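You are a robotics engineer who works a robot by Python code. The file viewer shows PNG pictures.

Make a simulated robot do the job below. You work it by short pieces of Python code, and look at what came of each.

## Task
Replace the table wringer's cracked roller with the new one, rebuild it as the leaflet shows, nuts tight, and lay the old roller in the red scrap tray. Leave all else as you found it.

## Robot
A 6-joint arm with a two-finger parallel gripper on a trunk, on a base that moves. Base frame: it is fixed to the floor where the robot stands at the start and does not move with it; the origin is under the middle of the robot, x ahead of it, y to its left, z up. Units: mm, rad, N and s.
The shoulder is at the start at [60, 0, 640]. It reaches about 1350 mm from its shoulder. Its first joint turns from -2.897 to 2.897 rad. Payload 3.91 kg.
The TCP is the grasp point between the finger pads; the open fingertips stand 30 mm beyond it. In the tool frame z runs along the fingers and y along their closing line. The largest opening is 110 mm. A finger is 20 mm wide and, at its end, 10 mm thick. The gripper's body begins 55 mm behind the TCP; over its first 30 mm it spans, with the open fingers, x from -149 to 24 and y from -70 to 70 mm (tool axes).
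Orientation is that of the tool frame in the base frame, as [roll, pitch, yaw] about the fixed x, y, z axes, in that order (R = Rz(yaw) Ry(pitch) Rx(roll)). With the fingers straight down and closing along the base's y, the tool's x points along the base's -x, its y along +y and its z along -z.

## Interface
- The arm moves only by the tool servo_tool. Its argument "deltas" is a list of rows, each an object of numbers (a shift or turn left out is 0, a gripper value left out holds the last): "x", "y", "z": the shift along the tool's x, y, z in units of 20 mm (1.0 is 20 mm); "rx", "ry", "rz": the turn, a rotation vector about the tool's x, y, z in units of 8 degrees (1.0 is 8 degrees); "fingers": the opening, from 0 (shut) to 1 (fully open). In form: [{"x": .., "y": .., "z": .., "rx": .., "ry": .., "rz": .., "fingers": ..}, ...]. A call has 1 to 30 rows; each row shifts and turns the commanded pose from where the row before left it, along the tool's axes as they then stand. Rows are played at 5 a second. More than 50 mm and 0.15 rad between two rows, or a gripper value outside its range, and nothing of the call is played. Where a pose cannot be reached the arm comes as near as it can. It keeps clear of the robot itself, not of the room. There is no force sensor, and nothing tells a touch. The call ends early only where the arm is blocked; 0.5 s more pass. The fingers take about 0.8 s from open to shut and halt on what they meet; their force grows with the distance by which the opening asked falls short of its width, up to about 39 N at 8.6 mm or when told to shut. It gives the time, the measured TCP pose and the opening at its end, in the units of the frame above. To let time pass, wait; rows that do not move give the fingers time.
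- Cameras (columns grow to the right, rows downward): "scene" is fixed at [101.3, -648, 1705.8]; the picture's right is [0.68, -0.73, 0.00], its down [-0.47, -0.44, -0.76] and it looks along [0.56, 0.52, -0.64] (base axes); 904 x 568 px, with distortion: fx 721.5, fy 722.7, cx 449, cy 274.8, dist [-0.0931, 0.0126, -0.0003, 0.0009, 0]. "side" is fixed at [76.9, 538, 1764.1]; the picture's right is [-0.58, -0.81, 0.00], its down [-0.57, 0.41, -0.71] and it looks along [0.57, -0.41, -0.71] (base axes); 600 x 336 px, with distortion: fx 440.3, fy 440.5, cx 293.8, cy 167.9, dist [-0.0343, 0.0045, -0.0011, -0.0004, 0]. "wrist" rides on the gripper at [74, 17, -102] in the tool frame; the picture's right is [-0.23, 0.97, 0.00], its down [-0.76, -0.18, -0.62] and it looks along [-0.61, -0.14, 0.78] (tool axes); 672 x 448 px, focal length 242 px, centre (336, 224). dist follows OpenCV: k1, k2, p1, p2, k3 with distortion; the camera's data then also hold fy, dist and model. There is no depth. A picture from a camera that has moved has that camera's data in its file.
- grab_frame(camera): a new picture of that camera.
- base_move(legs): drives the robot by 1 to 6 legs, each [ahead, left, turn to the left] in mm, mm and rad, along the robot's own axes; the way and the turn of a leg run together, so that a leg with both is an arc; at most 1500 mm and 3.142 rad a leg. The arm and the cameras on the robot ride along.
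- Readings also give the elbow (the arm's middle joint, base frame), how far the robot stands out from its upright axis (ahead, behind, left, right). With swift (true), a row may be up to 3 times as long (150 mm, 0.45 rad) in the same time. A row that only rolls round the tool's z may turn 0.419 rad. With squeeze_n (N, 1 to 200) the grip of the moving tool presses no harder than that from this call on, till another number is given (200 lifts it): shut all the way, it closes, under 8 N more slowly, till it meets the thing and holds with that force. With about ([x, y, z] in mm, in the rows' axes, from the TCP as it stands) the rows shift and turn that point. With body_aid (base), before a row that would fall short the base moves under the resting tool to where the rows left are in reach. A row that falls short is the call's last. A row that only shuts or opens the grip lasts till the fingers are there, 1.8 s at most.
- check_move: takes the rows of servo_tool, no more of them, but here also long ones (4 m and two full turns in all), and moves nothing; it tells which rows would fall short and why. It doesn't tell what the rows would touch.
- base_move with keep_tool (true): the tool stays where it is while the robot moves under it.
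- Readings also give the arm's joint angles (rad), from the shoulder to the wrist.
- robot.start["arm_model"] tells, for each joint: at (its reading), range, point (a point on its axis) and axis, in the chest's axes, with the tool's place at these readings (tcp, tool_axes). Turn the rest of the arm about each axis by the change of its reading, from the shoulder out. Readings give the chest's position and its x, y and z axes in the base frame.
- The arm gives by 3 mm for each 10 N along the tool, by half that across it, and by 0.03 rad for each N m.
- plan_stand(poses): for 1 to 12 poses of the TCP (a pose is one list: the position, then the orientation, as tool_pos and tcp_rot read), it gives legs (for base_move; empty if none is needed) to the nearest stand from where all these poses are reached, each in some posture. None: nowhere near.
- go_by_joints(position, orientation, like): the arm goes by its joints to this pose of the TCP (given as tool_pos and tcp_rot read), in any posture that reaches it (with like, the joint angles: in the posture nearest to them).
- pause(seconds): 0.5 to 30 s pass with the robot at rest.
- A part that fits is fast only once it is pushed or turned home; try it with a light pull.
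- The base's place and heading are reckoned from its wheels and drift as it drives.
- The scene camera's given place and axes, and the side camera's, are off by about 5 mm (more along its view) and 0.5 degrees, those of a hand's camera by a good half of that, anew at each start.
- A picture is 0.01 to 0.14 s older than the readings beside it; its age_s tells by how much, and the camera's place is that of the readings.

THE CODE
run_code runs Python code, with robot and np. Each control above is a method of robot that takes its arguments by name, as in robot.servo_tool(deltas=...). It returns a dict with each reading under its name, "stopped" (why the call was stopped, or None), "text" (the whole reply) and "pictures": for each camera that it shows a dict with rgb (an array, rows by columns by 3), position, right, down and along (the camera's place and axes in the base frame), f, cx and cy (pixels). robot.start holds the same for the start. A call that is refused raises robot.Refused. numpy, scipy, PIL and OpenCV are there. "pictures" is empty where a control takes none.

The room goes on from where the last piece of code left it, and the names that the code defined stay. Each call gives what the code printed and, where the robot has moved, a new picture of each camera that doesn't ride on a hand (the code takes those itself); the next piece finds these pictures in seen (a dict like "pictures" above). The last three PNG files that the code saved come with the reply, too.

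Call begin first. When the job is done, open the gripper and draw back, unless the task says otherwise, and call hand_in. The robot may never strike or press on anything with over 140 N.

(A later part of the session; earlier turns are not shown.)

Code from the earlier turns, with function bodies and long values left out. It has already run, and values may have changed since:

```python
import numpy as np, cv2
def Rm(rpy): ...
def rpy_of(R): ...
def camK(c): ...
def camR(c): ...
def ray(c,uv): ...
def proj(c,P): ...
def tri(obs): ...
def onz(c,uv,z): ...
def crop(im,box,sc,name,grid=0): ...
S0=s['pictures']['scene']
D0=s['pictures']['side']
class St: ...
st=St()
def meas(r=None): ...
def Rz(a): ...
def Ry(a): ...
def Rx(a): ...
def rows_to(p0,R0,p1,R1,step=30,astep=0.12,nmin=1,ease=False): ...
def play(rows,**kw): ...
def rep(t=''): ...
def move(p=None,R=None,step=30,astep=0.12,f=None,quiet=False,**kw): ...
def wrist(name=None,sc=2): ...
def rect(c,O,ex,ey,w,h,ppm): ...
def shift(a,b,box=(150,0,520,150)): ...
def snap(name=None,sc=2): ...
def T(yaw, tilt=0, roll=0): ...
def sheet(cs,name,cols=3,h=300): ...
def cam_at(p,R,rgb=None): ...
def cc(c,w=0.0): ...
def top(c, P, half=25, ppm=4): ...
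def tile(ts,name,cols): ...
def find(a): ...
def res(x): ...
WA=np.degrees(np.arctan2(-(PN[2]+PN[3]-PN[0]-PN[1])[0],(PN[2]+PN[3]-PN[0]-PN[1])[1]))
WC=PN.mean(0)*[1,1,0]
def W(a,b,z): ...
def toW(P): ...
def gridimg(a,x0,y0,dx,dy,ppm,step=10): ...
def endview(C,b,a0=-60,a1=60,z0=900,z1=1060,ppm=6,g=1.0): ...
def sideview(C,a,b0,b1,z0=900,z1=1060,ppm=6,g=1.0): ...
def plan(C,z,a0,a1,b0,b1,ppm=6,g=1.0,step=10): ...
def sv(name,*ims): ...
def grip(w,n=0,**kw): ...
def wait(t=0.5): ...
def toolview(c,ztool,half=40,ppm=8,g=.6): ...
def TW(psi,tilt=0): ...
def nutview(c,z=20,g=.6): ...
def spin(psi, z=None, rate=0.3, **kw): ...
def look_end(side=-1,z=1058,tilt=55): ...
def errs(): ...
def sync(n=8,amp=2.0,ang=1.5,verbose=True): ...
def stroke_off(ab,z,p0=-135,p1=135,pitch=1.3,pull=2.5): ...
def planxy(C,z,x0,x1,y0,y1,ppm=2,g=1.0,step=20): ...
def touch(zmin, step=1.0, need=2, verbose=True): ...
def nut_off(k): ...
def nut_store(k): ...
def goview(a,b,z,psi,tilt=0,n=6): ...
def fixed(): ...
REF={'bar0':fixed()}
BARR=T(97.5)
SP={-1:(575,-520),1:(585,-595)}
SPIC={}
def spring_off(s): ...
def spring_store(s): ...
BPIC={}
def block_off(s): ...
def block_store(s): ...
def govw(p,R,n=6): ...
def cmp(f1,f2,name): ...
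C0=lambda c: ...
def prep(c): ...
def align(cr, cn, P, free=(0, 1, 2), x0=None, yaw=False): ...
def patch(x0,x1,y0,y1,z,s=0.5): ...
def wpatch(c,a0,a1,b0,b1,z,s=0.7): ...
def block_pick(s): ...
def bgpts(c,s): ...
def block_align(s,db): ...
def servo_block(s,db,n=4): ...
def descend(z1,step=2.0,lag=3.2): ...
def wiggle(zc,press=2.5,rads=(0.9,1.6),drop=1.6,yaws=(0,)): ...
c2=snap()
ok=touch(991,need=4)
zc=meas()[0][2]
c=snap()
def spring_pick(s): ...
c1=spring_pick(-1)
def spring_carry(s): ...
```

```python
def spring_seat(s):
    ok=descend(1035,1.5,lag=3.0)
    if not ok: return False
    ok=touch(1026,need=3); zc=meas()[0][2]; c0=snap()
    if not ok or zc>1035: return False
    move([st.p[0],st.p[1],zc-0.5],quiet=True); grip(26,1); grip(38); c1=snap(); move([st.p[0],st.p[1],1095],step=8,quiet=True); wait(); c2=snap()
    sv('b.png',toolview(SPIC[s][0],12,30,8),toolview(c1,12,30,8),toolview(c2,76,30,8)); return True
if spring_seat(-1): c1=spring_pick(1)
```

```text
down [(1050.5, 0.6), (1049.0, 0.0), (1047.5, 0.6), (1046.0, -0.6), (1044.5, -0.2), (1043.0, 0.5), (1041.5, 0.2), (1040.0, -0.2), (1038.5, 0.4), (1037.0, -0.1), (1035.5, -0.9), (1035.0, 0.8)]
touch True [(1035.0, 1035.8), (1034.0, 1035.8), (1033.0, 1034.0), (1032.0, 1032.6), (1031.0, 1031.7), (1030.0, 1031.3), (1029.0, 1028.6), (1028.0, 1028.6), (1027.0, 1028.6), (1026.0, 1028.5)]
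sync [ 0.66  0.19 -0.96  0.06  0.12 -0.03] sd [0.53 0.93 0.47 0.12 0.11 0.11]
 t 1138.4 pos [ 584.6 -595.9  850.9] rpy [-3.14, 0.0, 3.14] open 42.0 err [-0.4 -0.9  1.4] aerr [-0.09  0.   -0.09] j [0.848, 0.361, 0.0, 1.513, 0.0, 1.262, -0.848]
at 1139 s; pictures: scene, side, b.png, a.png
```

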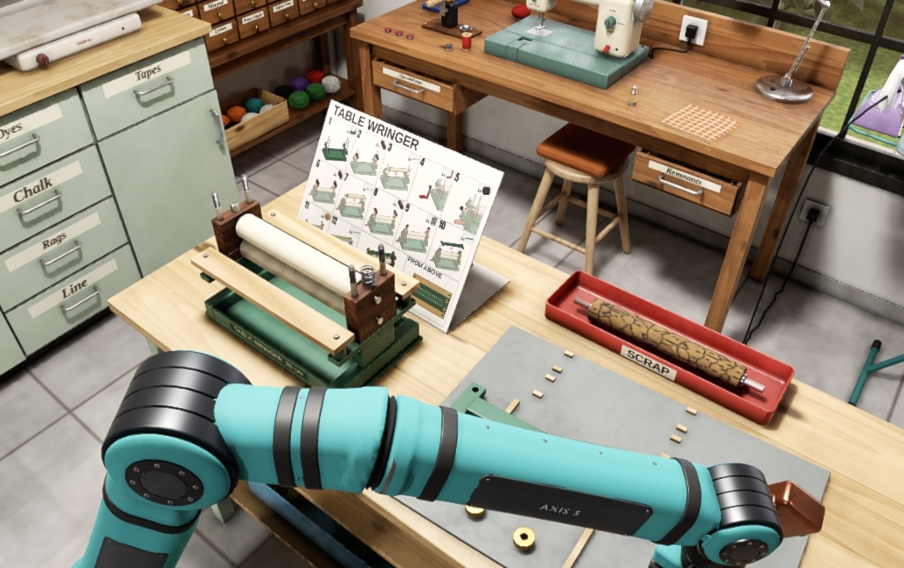

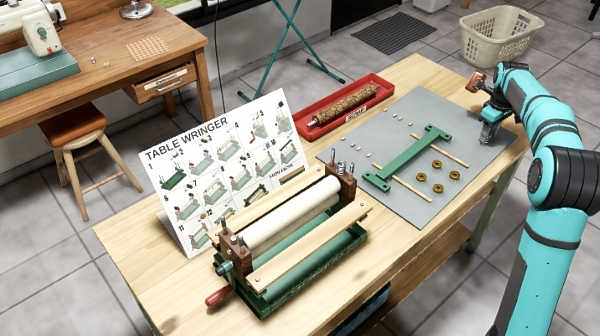

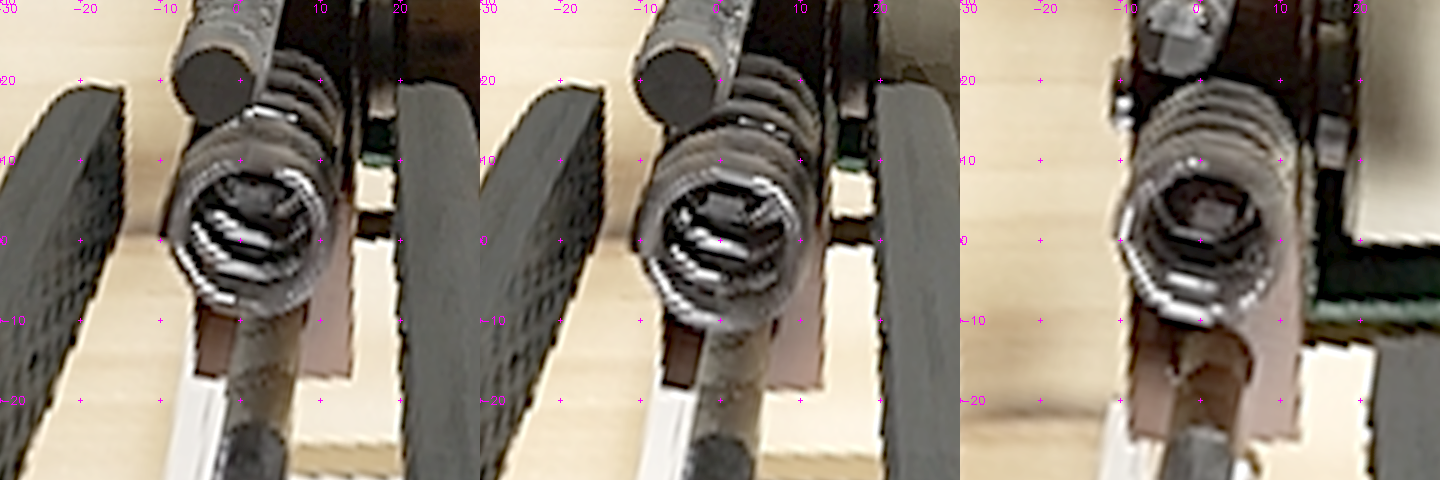

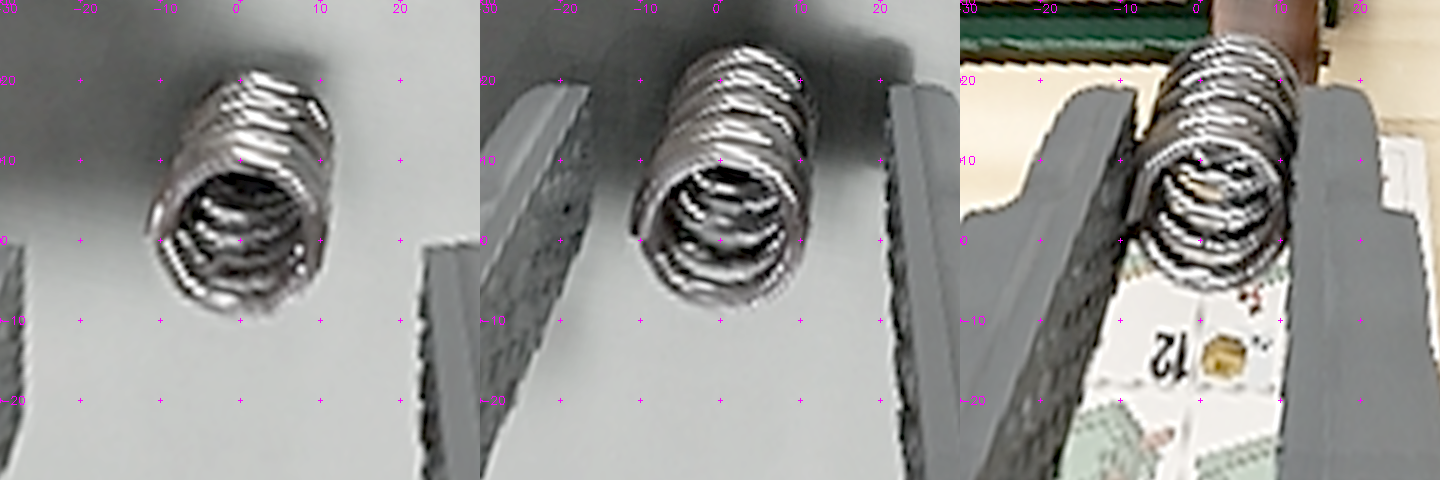

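```python
def spring_carry(s,dz=0):
    x,y=SP[s]; b=160*s; ref=SPIC[s][2]
    print(grip(0,2,squeeze_n=20)); move([x,y,870],step=5,quiet=True); move([x,y,1000],step=30,quiet=True); move([580,-300,1115],step=35,quiet=True)
    move(W(0,b,1115),TW(0),step=35,quiet=True); move(W(0,b,1095),quiet=True); sync(10); move(W(0,b,1052),step=6,quiet=True)
    lo,hi=(b-25,b+60) if s<0 else (b-60,b+25)
    P=np.vstack([wpatch(ref,-100,-50,lo,hi,936),wpatch(ref,-46,-38,b-16,b+16,987.5),wpatch(ref,60,100,b+15 if s<0 else b-50,b+50 if s<0 else b-15,936)])
    for i in range(3):
        wait(); c=snap(); ds,q1=align(ref,c,patch(-7,22,-7,8,16,.4),free=(0,1),x0=(0,0,dz)); d,q=align(ref,c,P,x0=(0,0,1)); e=d[:2]-ds
        print('spring',ds,q1,'bg',d,q,'fix',e,toW(st.p))
        if np.abs(e).max()<0.5 or i==2: break
        move(st.p+st.R@np.r_[e*0.7,0],quiet=True)
    sv('a.png',toolview(ref,46,45,8,.55),toolview(c,46,45,8,.55))
spring_carry(1,-2)
```

```text
22.4
sync [-1.3  -0.05 -0.57 -0.15 -0.02 -0.01] sd [0.59 0.69 0.44 0.14 0.1  0.16]
spring [-1.48 -0.18] 0.76 bg [ 0.78 -0.09  1.96] 0.65 fix [2.25 0.09] [  -0.  160. 1052.]
spring [-1.47 -0.14] 0.77 bg [-0.35 -0.16 -6.65] 0.81 fix [ 1.11 -0.02] [  -1.58  160.07 1052.  ]
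spring [-1.47 -0.14] 0.77 bg [-0.39 -0.17 -6.58] 0.81 fix [ 1.08 -0.03] [  -2.36  160.05 1052.  ]
at 1163 s; pictures: scene, side, a.png
```

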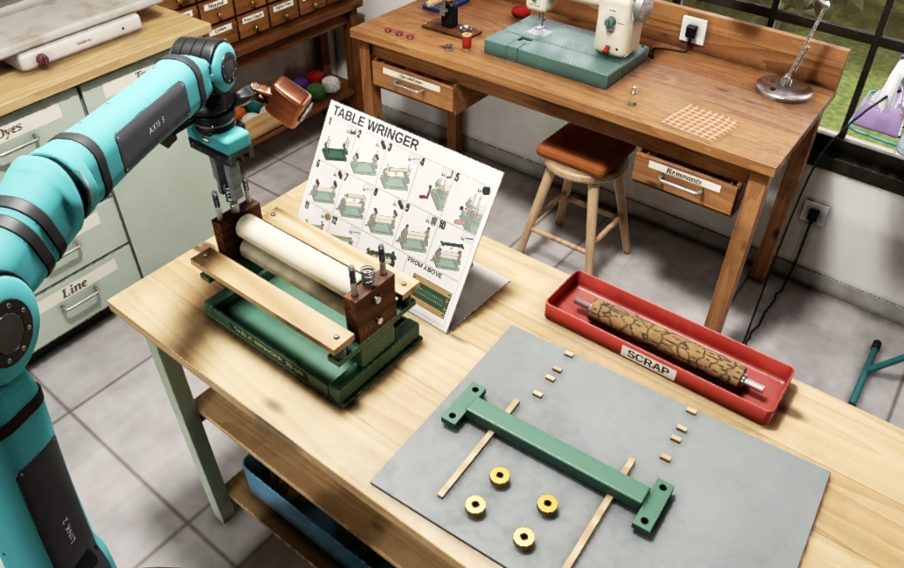

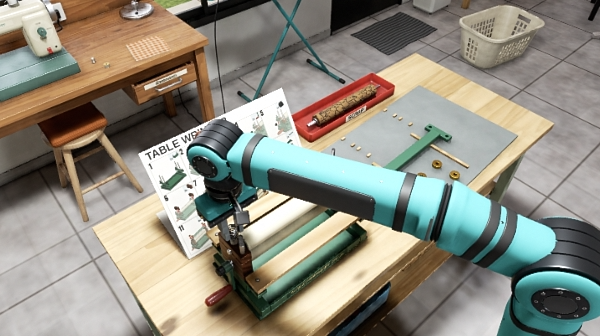

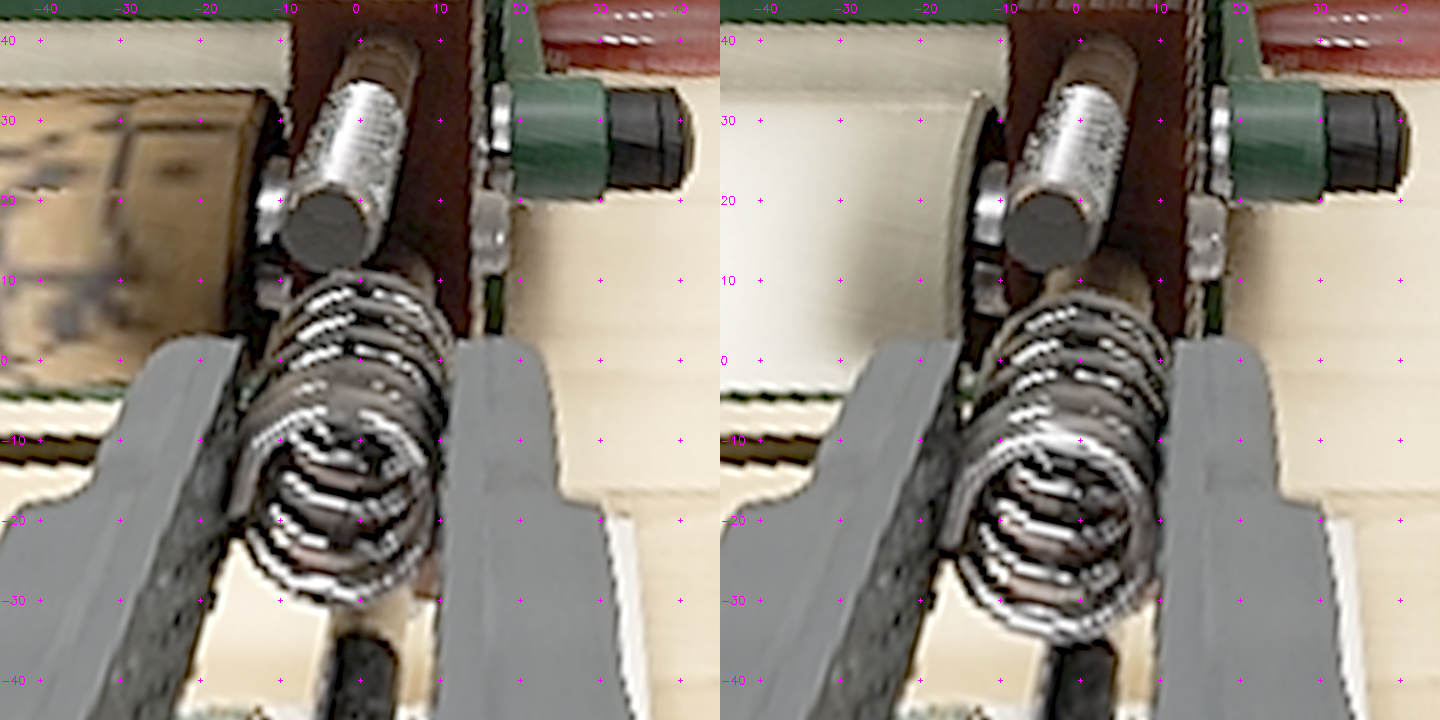

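```python
move(W(-1.7,160,1052),quiet=True); wait(); c=snap(); sv('a.png',toolview(c,46,45,8,.55))
print(spring_seat(1)); rep()
```

```text
down [(1050.5, -0.8), (1049.0, -0.2), (1047.5, -1.2), (1046.0, -0.4), (1044.5, 0.5), (1043.0, 0.4), (1041.5, 0.6), (1040.0, -0.7), (1038.5, -0.4), (1037.0, -0.3), (1035.5, 0.6), (1035.0, 1.1)]
touch True [(1035.0, 1036.1), (1034.0, 1034.2), (1033.0, 1032.6), (1032.0, 1032.1), (1031.0, 1031.0), (1030.0, 1029.1), (1029.0, 1029.1), (1028.0, 1029.1), (1027.0, 1029.0)]
True
 t 1177.5 pos [ 596.5  323.5 1094.7] rpy [3.141, 0.005, -3.057] open 37.5 err [-0.32  0.09 -0.3 ] aerr [ 0.06 -0.28  0.09] j [-0.543, 0.054, 0.0, 1.47, 0.0, 1.611, 0.457]
at 1178 s; pictures: scene, side, a.png, b.png
```

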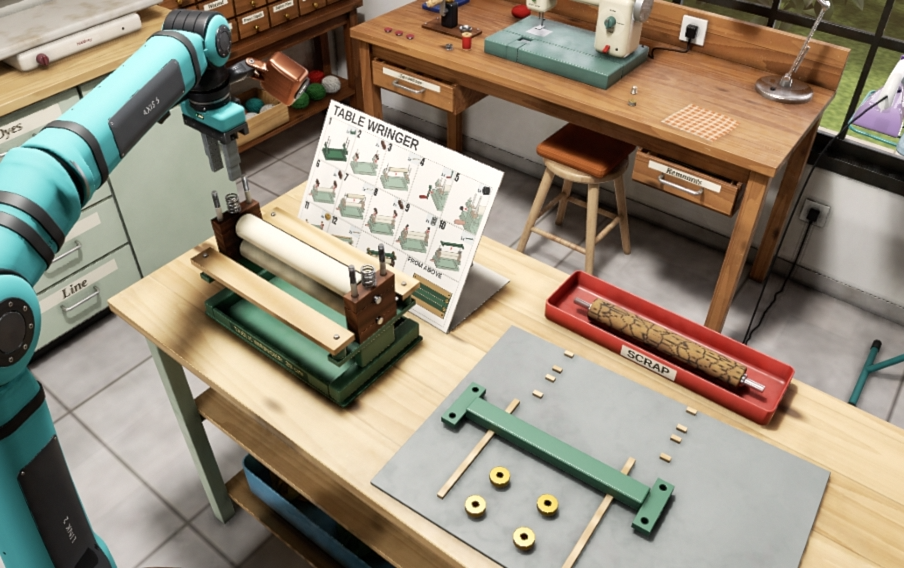

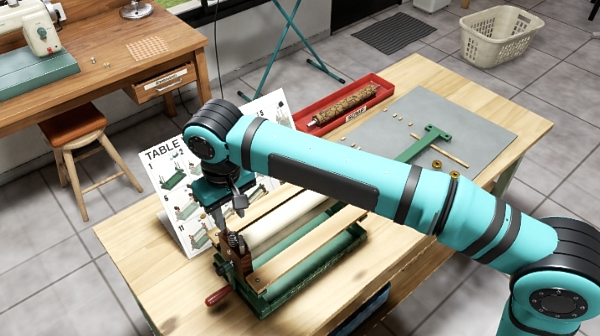

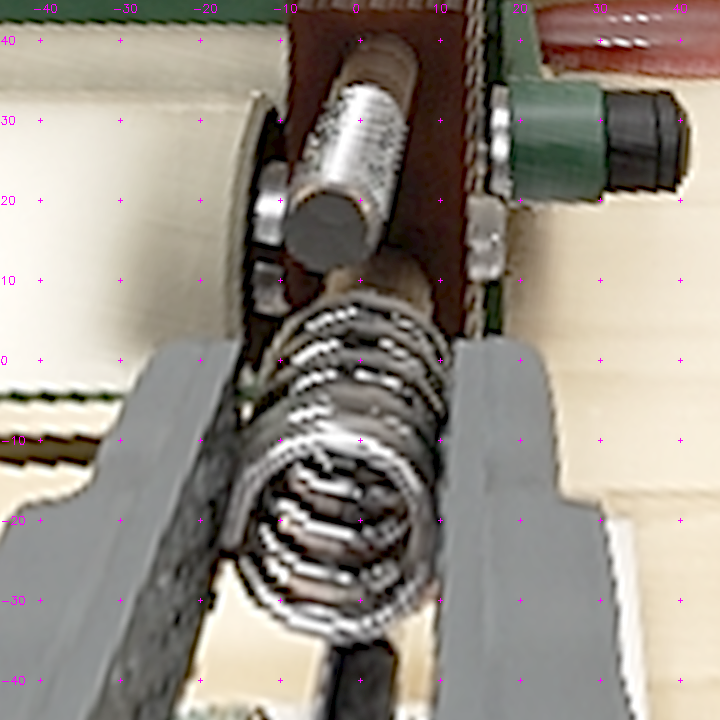

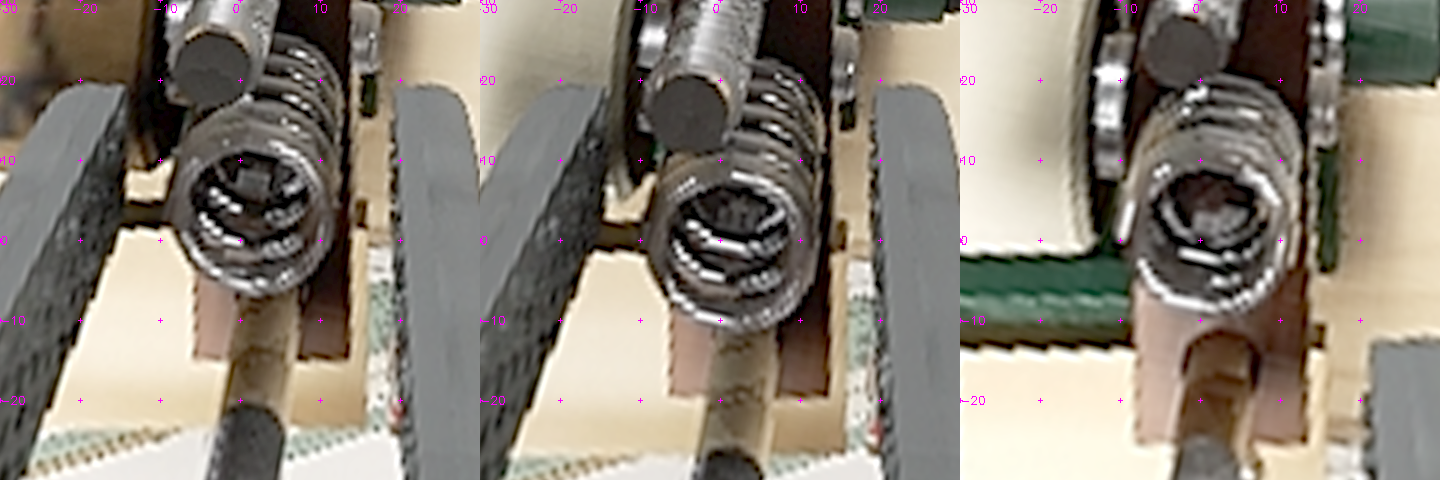

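```python
move([st.p[0],st.p[1],1120],quiet=True); move([620,-320,1120],BARR,step=40,f=56,quiet=True,squeeze_n=200); 
eb=Rz(7.5)@[0,1,0]; ea=Rz(7.5)@[1,0,0]; BC=np.array([675,-326,0.])
move(BC+eb*-120+[0,0,960],step=40,quiet=True)
E1=govw(BC+eb*-120+[0,0,881],BARR,10); E2=govw(BC+eb*205+[0,0,881],BARR,10)
def planB(C,z,a0,a1,b0,b1,ppm=9,g=.6):
    im=rect(C,BC+ea*a1+eb*b1+[0,0,z],-eb,-ea,b1-b0,a1-a0,ppm); im=(255*(im/255.)**g).astype('u1'); return gridimg(im,b1,a1,-1,-1,ppm)
sv('a.png',planB(cc(E1,.1),826,-55,55,-185,-125),planB(cc(E2,.1),826,-55,55,130,190))
```

```text
sync [ 1.08  0.61 -1.73  0.16 -0.    0.12] sd [0.49 0.61 0.45 0.12 0.12 0.06]
sync [ 1.18 -7.87 -5.07  3.34  1.87 -4.68] sd [1.09 0.44 1.4  0.18 0.17 0.37]
at 1203 s; pictures: scene, side, a.png
```

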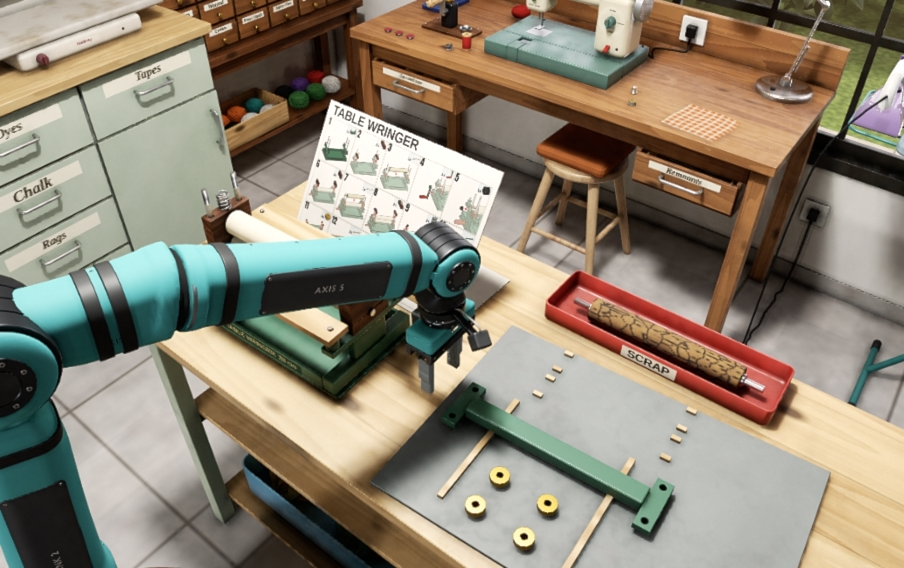

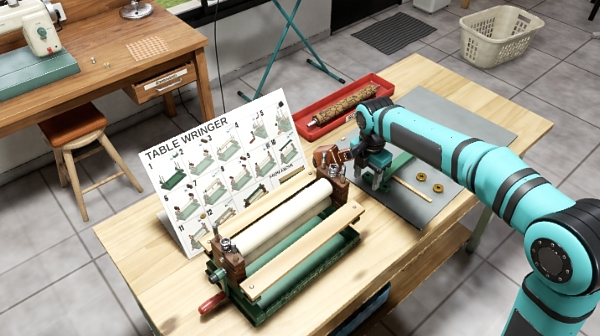

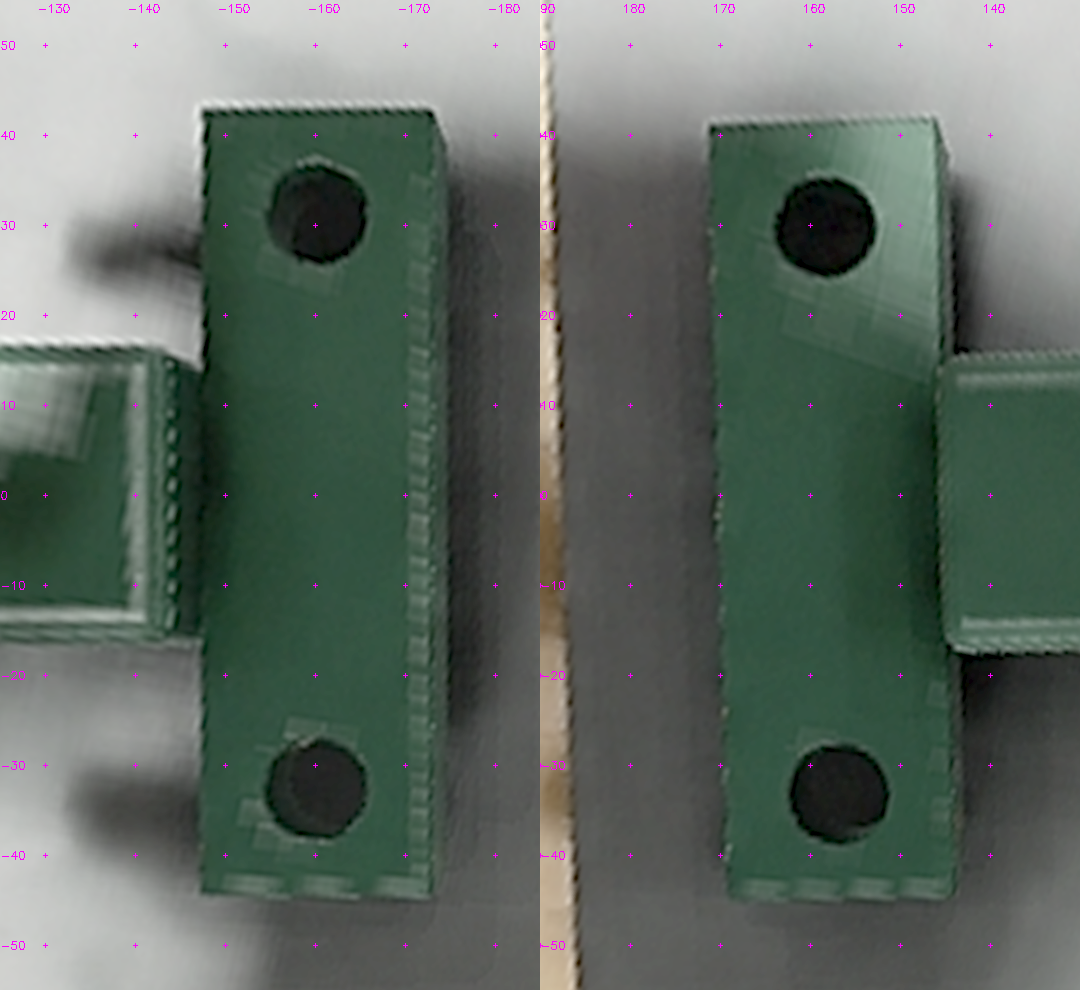

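```python
rep(); fA=fixed()
move(st.p+[0,-25,0],step=4); move(st.p+[0,-110,0],step=15)
st.p,st.R=meas(); move(st.p+[0,-40,90],BARR,step=20); sync(10); rep()
move([600,-400,1120],step=30); wait(); fB=fixed()
sv('a.png',crop(fA['scene']['rgb'],(170,140,500,420),2.3,None),crop(fB['scene']['rgb'],(170,140,500,420),2.3,None))
sv('b.png',crop(fA['side']['rgb'],(170,120,420,330),3,None),crop(fB['side']['rgb'],(170,120,420,330),3,None))
```

```text
t 1202.8 pos [ 651.5 -121.1  884.3] rpy [3.128, 0.007, -1.462] open 56.7 err [3.26 1.65 3.3 ] aerr [ 0.31  0.82 -1.26] j [0.197, 0.037, 0.0, 1.871, 0.0, 1.243, -1.876]
 t 1204.8 pos [ 647.5 -137.9  887. ] rpy [-3.13, -0.05, -1.393] open 56.7 err [-0.74  9.85  6.  ] aerr [-2.73 -1.1   2.7 ] j [0.216, 0.028, 0.0, 1.878, -0.047, 1.203, -1.948]
 t 1206.7 pos [ 656.6 -248.6  894.1] rpy [-3.118, -0.062, -1.359] open 56.7 err [ 8.36  9.15 13.1 ] aerr [-3.27 -1.94  4.68] j [0.382, 0.086, 0.0, 1.799, -0.042, 1.199, -2.15]
 t 1208.3 pos [ 656.6 -289.4  984.9] rpy [3.138, -0.001, -1.445] open 56.7 err [ 0.  -0.8  0.8] aerr [-0.08  0.2  -0.29] j [0.452, 0.108, 0.0, 1.604, 0.0, 1.428, -2.149]
sync [-0.02 -0.25  0.04 -0.15  0.1  -0.1 ] sd [0.58 0.74 1.19 0.15 0.11 0.16]
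 t 1214.8 pos [ 655.8 -288.5  983.7] rpy [-3.137, 0.001, -1.44] open 56.7 err [-0.8  0.1 -0.4] aerr [ 0.09 -0.25 -0.01] j [0.452, 0.108, 0.0, 1.607, 0.003, 1.419, -2.155]
 t 1216.7 pos [ 599.2 -399.  1120.8] rpy [-3.139, 0.0, -1.439] open 56.7 err [-0.8  1.   0.8] aerr [ 0.02 -0.15  0.05] j [0.639, 0.14, 0.0, 1.318, 0.002, 1.681, -2.34]
at 1217 s; pictures: scene, side, a.png, b.png
```

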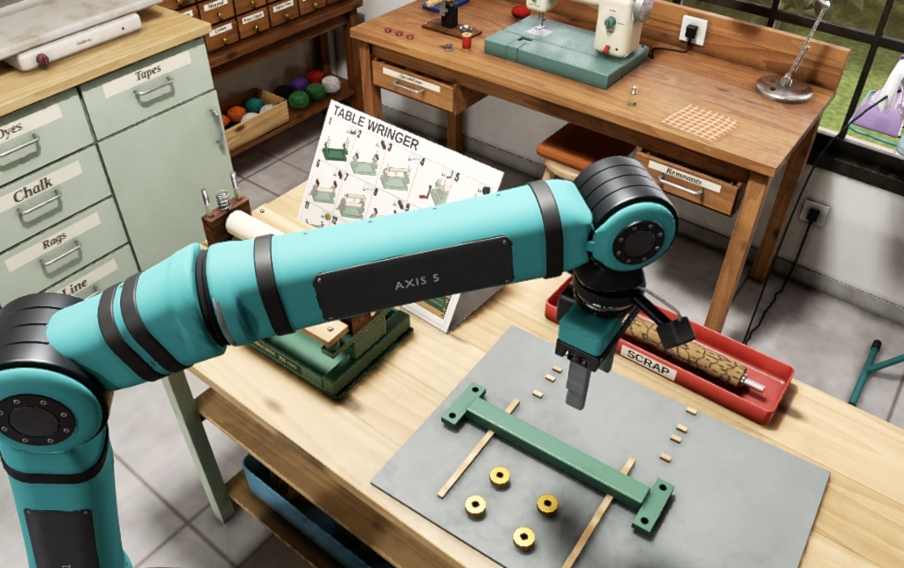

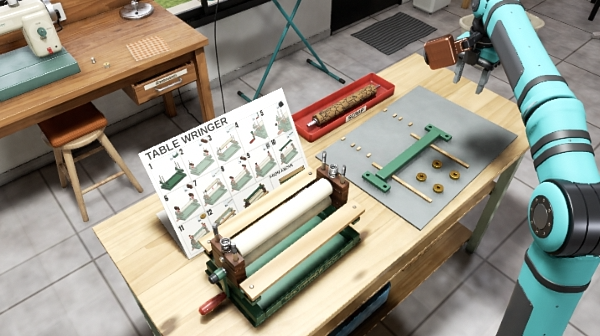

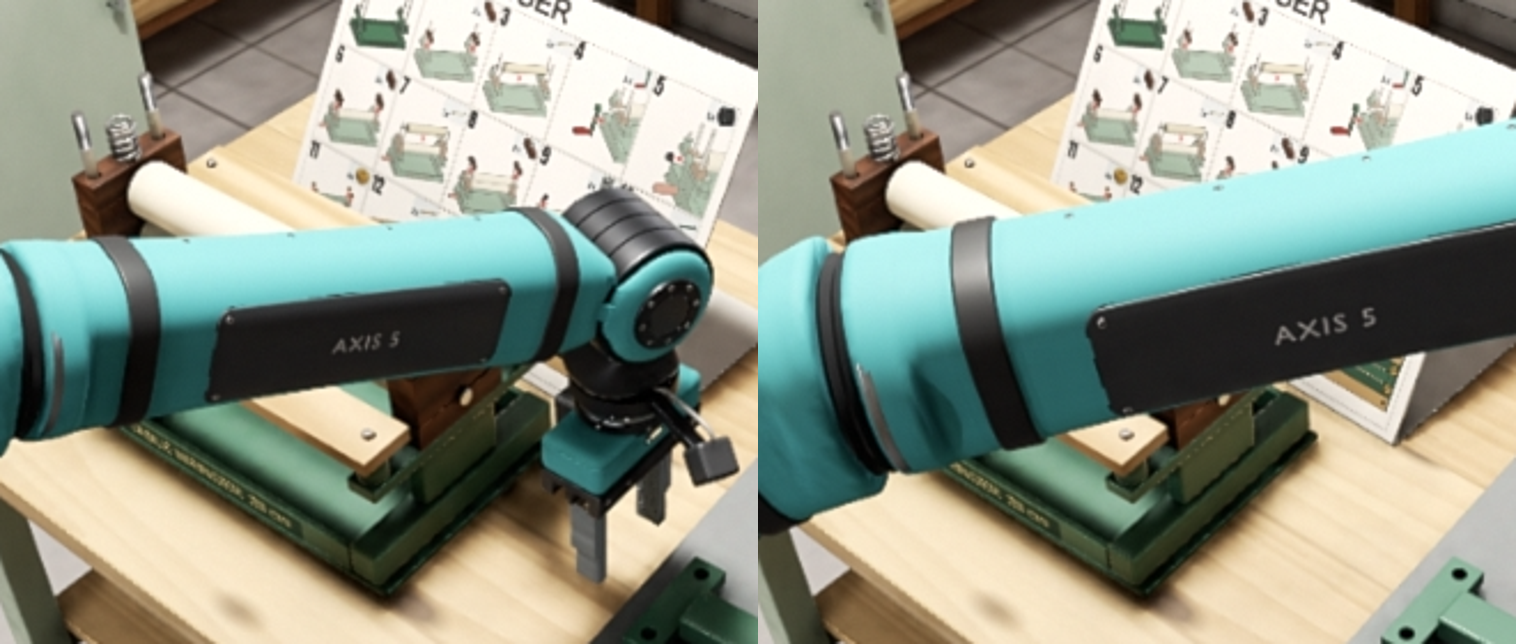

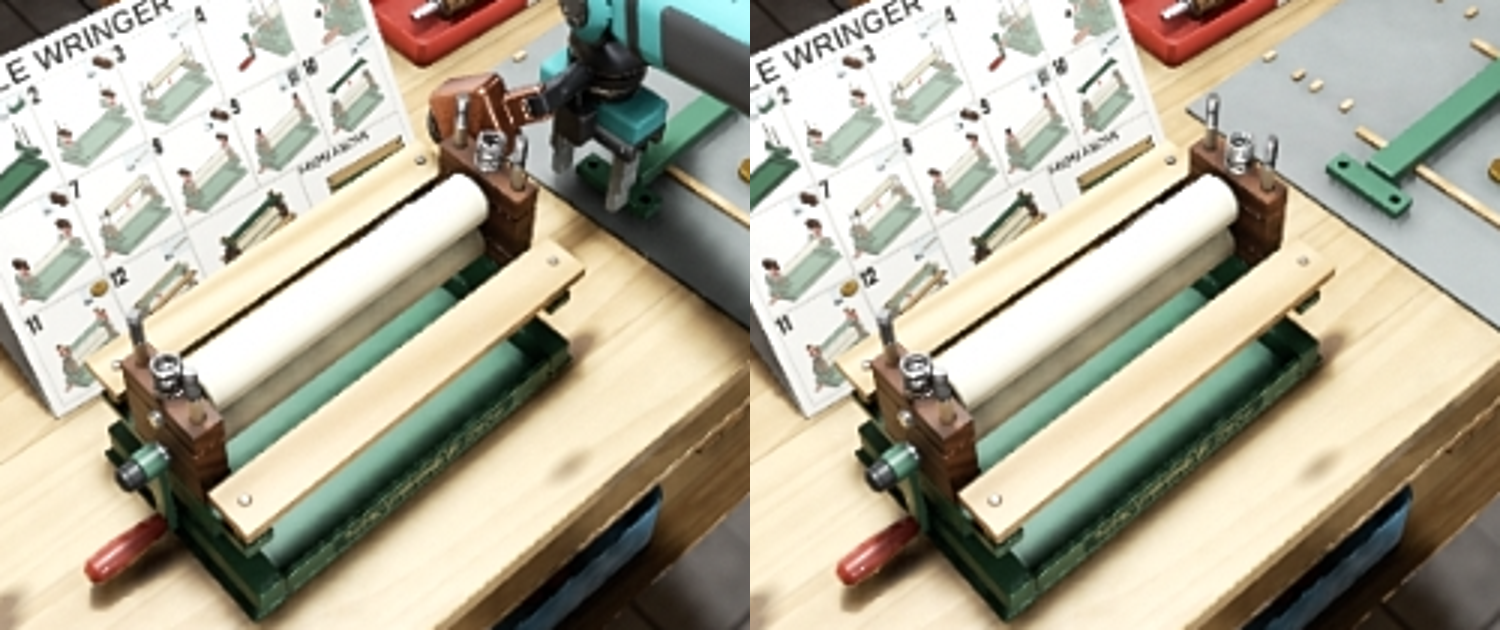

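```python
WC_OLD,WA_OLD=WC.copy(),WA
for n,u in {'NL':(204.5,189.5),'FL':(233.5,173)}.items(): print(n,toW(onz(S0,u,1047)))
for n,u in {'NR':(343.5,167),'FR':(324,153),'NL':(235.5,247),'FL':(214.5,224)}.items(): print(n,toW(onz(D0,u,1047)))
grip(90)
G=[goview(0,-105,1110,90,n=10),goview(10,-135,1110,0,n=0),goview(0,225,1110,90,n=10),goview(0,185,1110,0,n=0)]
sv('a.png',plan(cc(G[0],.2),1043.7,-55,55,-170,-110,9,.6),plan(cc(G[1],.2),1043.7,-55,55,-170,-110,9,.6))
sv('b.png',plan(cc(G[2],.2),1043.7,-70,40,150,210,9,.6),plan(cc(G[3],.2),1043.7,-70,40,150,210,9,.6))
```

```text
NL [ -39.29  174.47 1047.  ]
FL [  23.88  176.39 1047.  ]
NR [ -30.72 -136.68 1047.  ]
FR [  32.88 -134.85 1047.  ]
NL [ -50.36  180.71 1047.  ]
FL [  23.74  180.75 1047.  ]
sync [ 0.44 -0.5  -0.34 -0.02 -0.03  0.03] sd [0.85 0.68 0.8  0.16 0.13 0.2 ]
sync [-1.09  0.81 -0.36 -0.01 -0.03 -0.01] sd [0.6  0.62 0.84 0.12 0.1  0.11]
at 1246 s; pictures: scene, side, a.png, b.png
```

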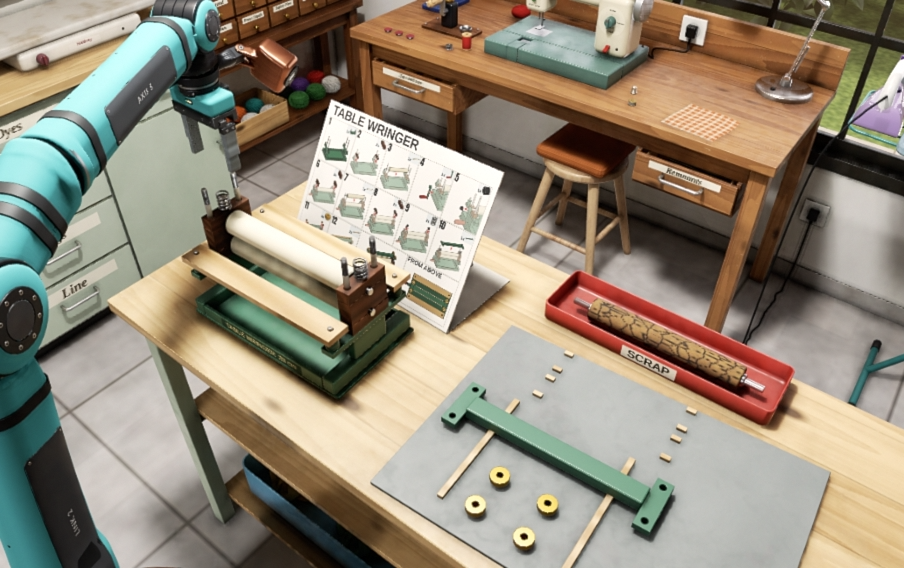

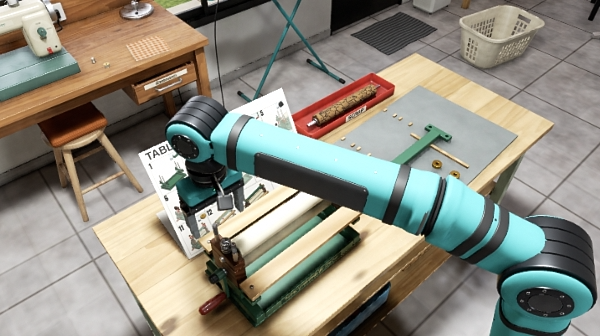

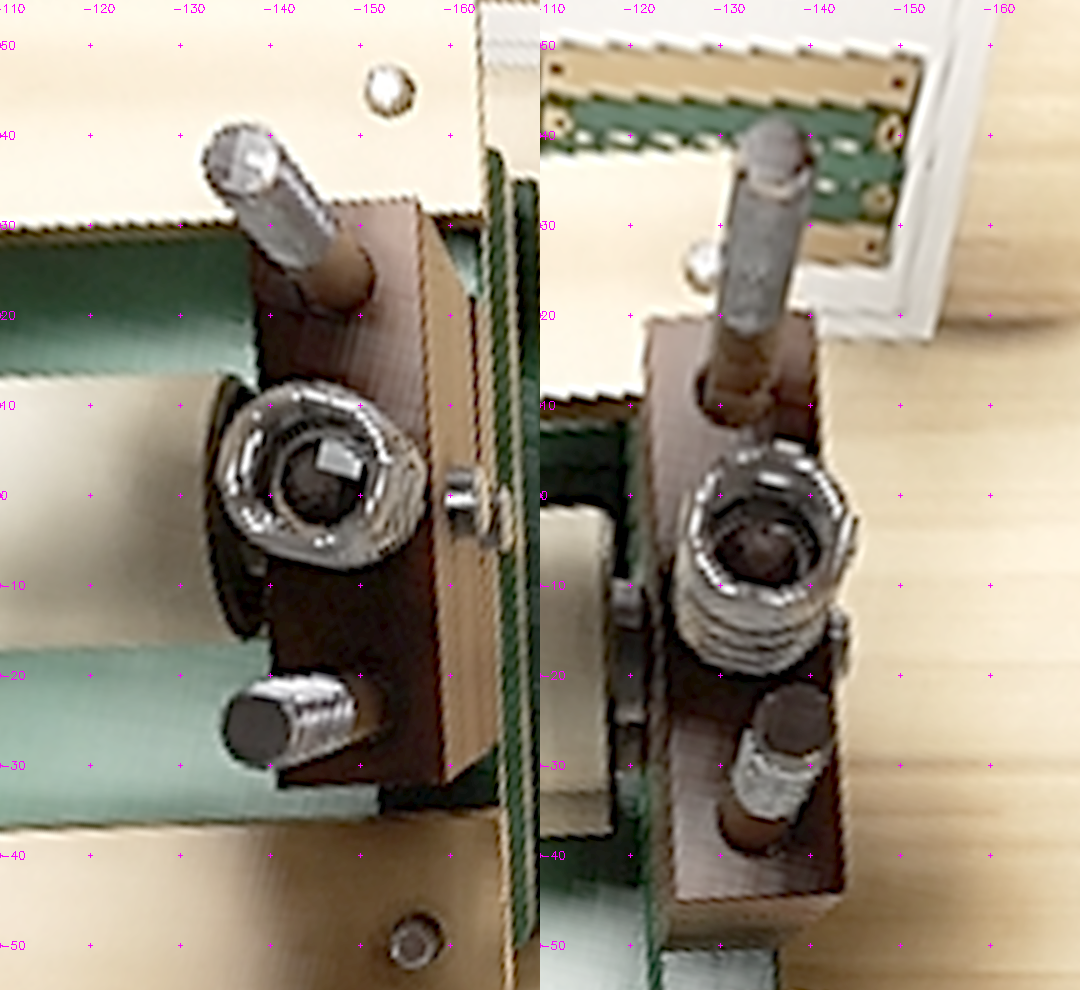

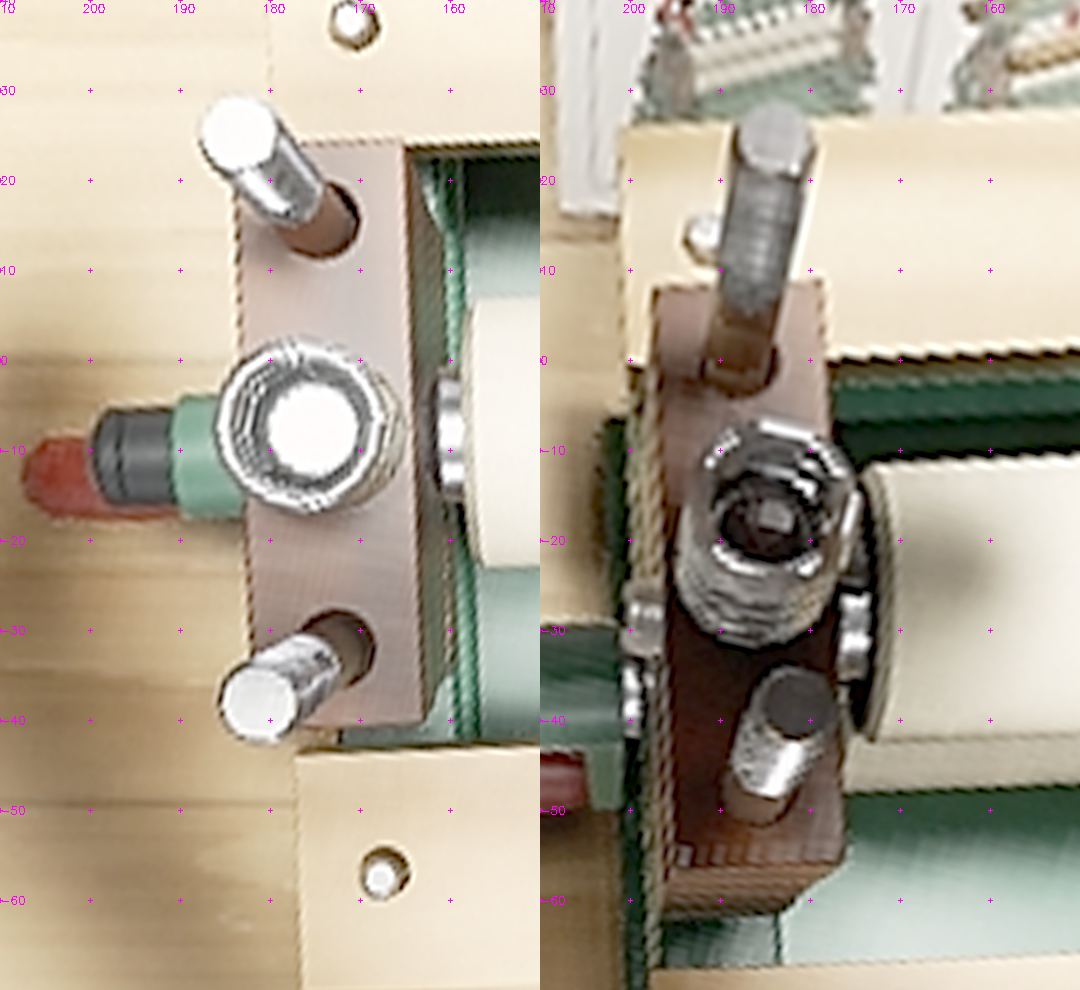

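```python
WC=W(-0.3,22.6,0); WA=WA+2.27; EA=Rz(WA)@[1,0,0];EB=Rz(WA)@[0,1,0]; print(WC,WA)
move([st.p[0],st.p[1],1125],quiet=True); move([640,-326,1125],BARR,step=35,f=56,quiet=True)
PB=BC+ea*-0.5+eb*-0.1
move(PB+[0,0,885],step=25,quiet=True); sync(12); move(PB+[0,0,840],step=8); wait(); f0=fixed(); c0=snap()
print(grip(0,2,squeeze_n=200)); rep(); f1=fixed()
move(PB+[0,0,855],step=3); move(PB+[0,0,1000],step=15); move([630,-326,1130],TW(90),step=20); move(W(0,0,1130),step=20); move(W(0,0,1105),step=8); sync(12)
move(W(0,0,1074),step=4); wait(); cB=snap(); fB=fixed()
def cmpb(f1,f2,name,bs):
    tile([crop(f[k]['rgb'],b,360/(b[2]-b[0]),None,10) for f in (f1,f2) for k,b in bs],name,len(bs))
cmpb(REF['barmat_g'],f1,'a.png',[('scene',(435,375,495,435)),('scene',(622,475,682,535)),('scene',(515,420,575,480)),('side',(355,160,400,205))])
cmpb(REF['bar1074'],fB,'b.png',[('scene',(190,160,250,220)),('scene',(330,222,395,287)),('side',(203,198,253,248)),('side',(313,132,363,182))])
```

```text
[609.59 186.6    0.  ] 7.022063241445091
sync [ 0.56 -0.05  0.54  0.11  0.02  0.  ] sd [0.96 0.54 0.4  0.12 0.11 0.07]
 t 1264.3 pos [ 673.8 -326.4  840.6] rpy [3.142, 0.001, -1.439] open 56.5 err [-0.72 -0.24  0.6 ] aerr [ 0.06 -0.02  0.05] j [0.49, 0.206, 0.0, 1.749, 0.002, 1.183, -2.192]
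31.9
 t 1265.8 pos [ 674.2 -326.5  840.4] rpy [3.142, 0.001, -1.439] open 31.9 err [-0.32 -0.34  0.4 ] aerr [ 0.06 -0.02  0.05] j [0.49, 0.208, 0.0, 1.749, 0.002, 1.183, -2.192]
 t 1267.1 pos [ 674.9 -326.8  855.5] rpy [3.14, 0.001, -1.439] open 31.9 err [ 0.38 -0.64  0.5 ] aerr [0.04 0.1  0.05] j [0.489, 0.201, 0.0, 1.726, 0.002, 1.213, -2.19]
 t 1270.5 pos [ 674.8 -326.2 1000.6] rpy [3.14, 0.001, -1.439] open 31.9 err [ 0.28 -0.04  0.6 ] aerr [0.04 0.1  0.05] j [0.489, 0.164, 0.0, 1.506, 0.002, 1.47, -2.19]
 t 1272.5 pos [ 630.3 -325.5 1128.2] rpy [-3.138, -0.004, -1.449] open 31.9 err [ 0.3  0.5 -1.8] aerr [-0.2  -0.23 -0.04] j [0.52, 0.113, 0.0, 1.332, 0.002, 1.688, -2.215]
 t 1279.0 pos [ 608.8  187.8 1127.9] rpy [-3.138, -0.005, -1.447] open 31.9 err [-0.79  1.2  -2.1 ] aerr [-0.26 -0.24  0.07] j [-0.333, -0.017, 0.0, 1.485, -0.005, 1.669, -1.361]
 t 1280.2 pos [ 608.5  187.9 1105.4] rpy [-3.138, -0.005, -1.449] open 31.9 err [-1.09  1.3   0.4 ] aerr [-0.26 -0.24 -0.04] j [-0.332, -0.024, 0.0, 1.538, -0.005, 1.623, -1.363]
sync [-1.38  1.36 -0.74 -0.24 -0.07  0.03] sd [0.72 0.71 0.76 0.08 0.11 0.06]
 t 1290.1 pos [ 609.   187.4 1072.8] rpy [-3.138, -0.002, -1.448] open 31.9 err [-0.59  0.8  -1.2 ] aerr [-0.09 -0.22  0.01] j [-0.33, -0.03, 0.0, 1.599, -0.003, 1.566, -1.363]
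at 1291 s; pictures: scene, side, a.png, b.png
```

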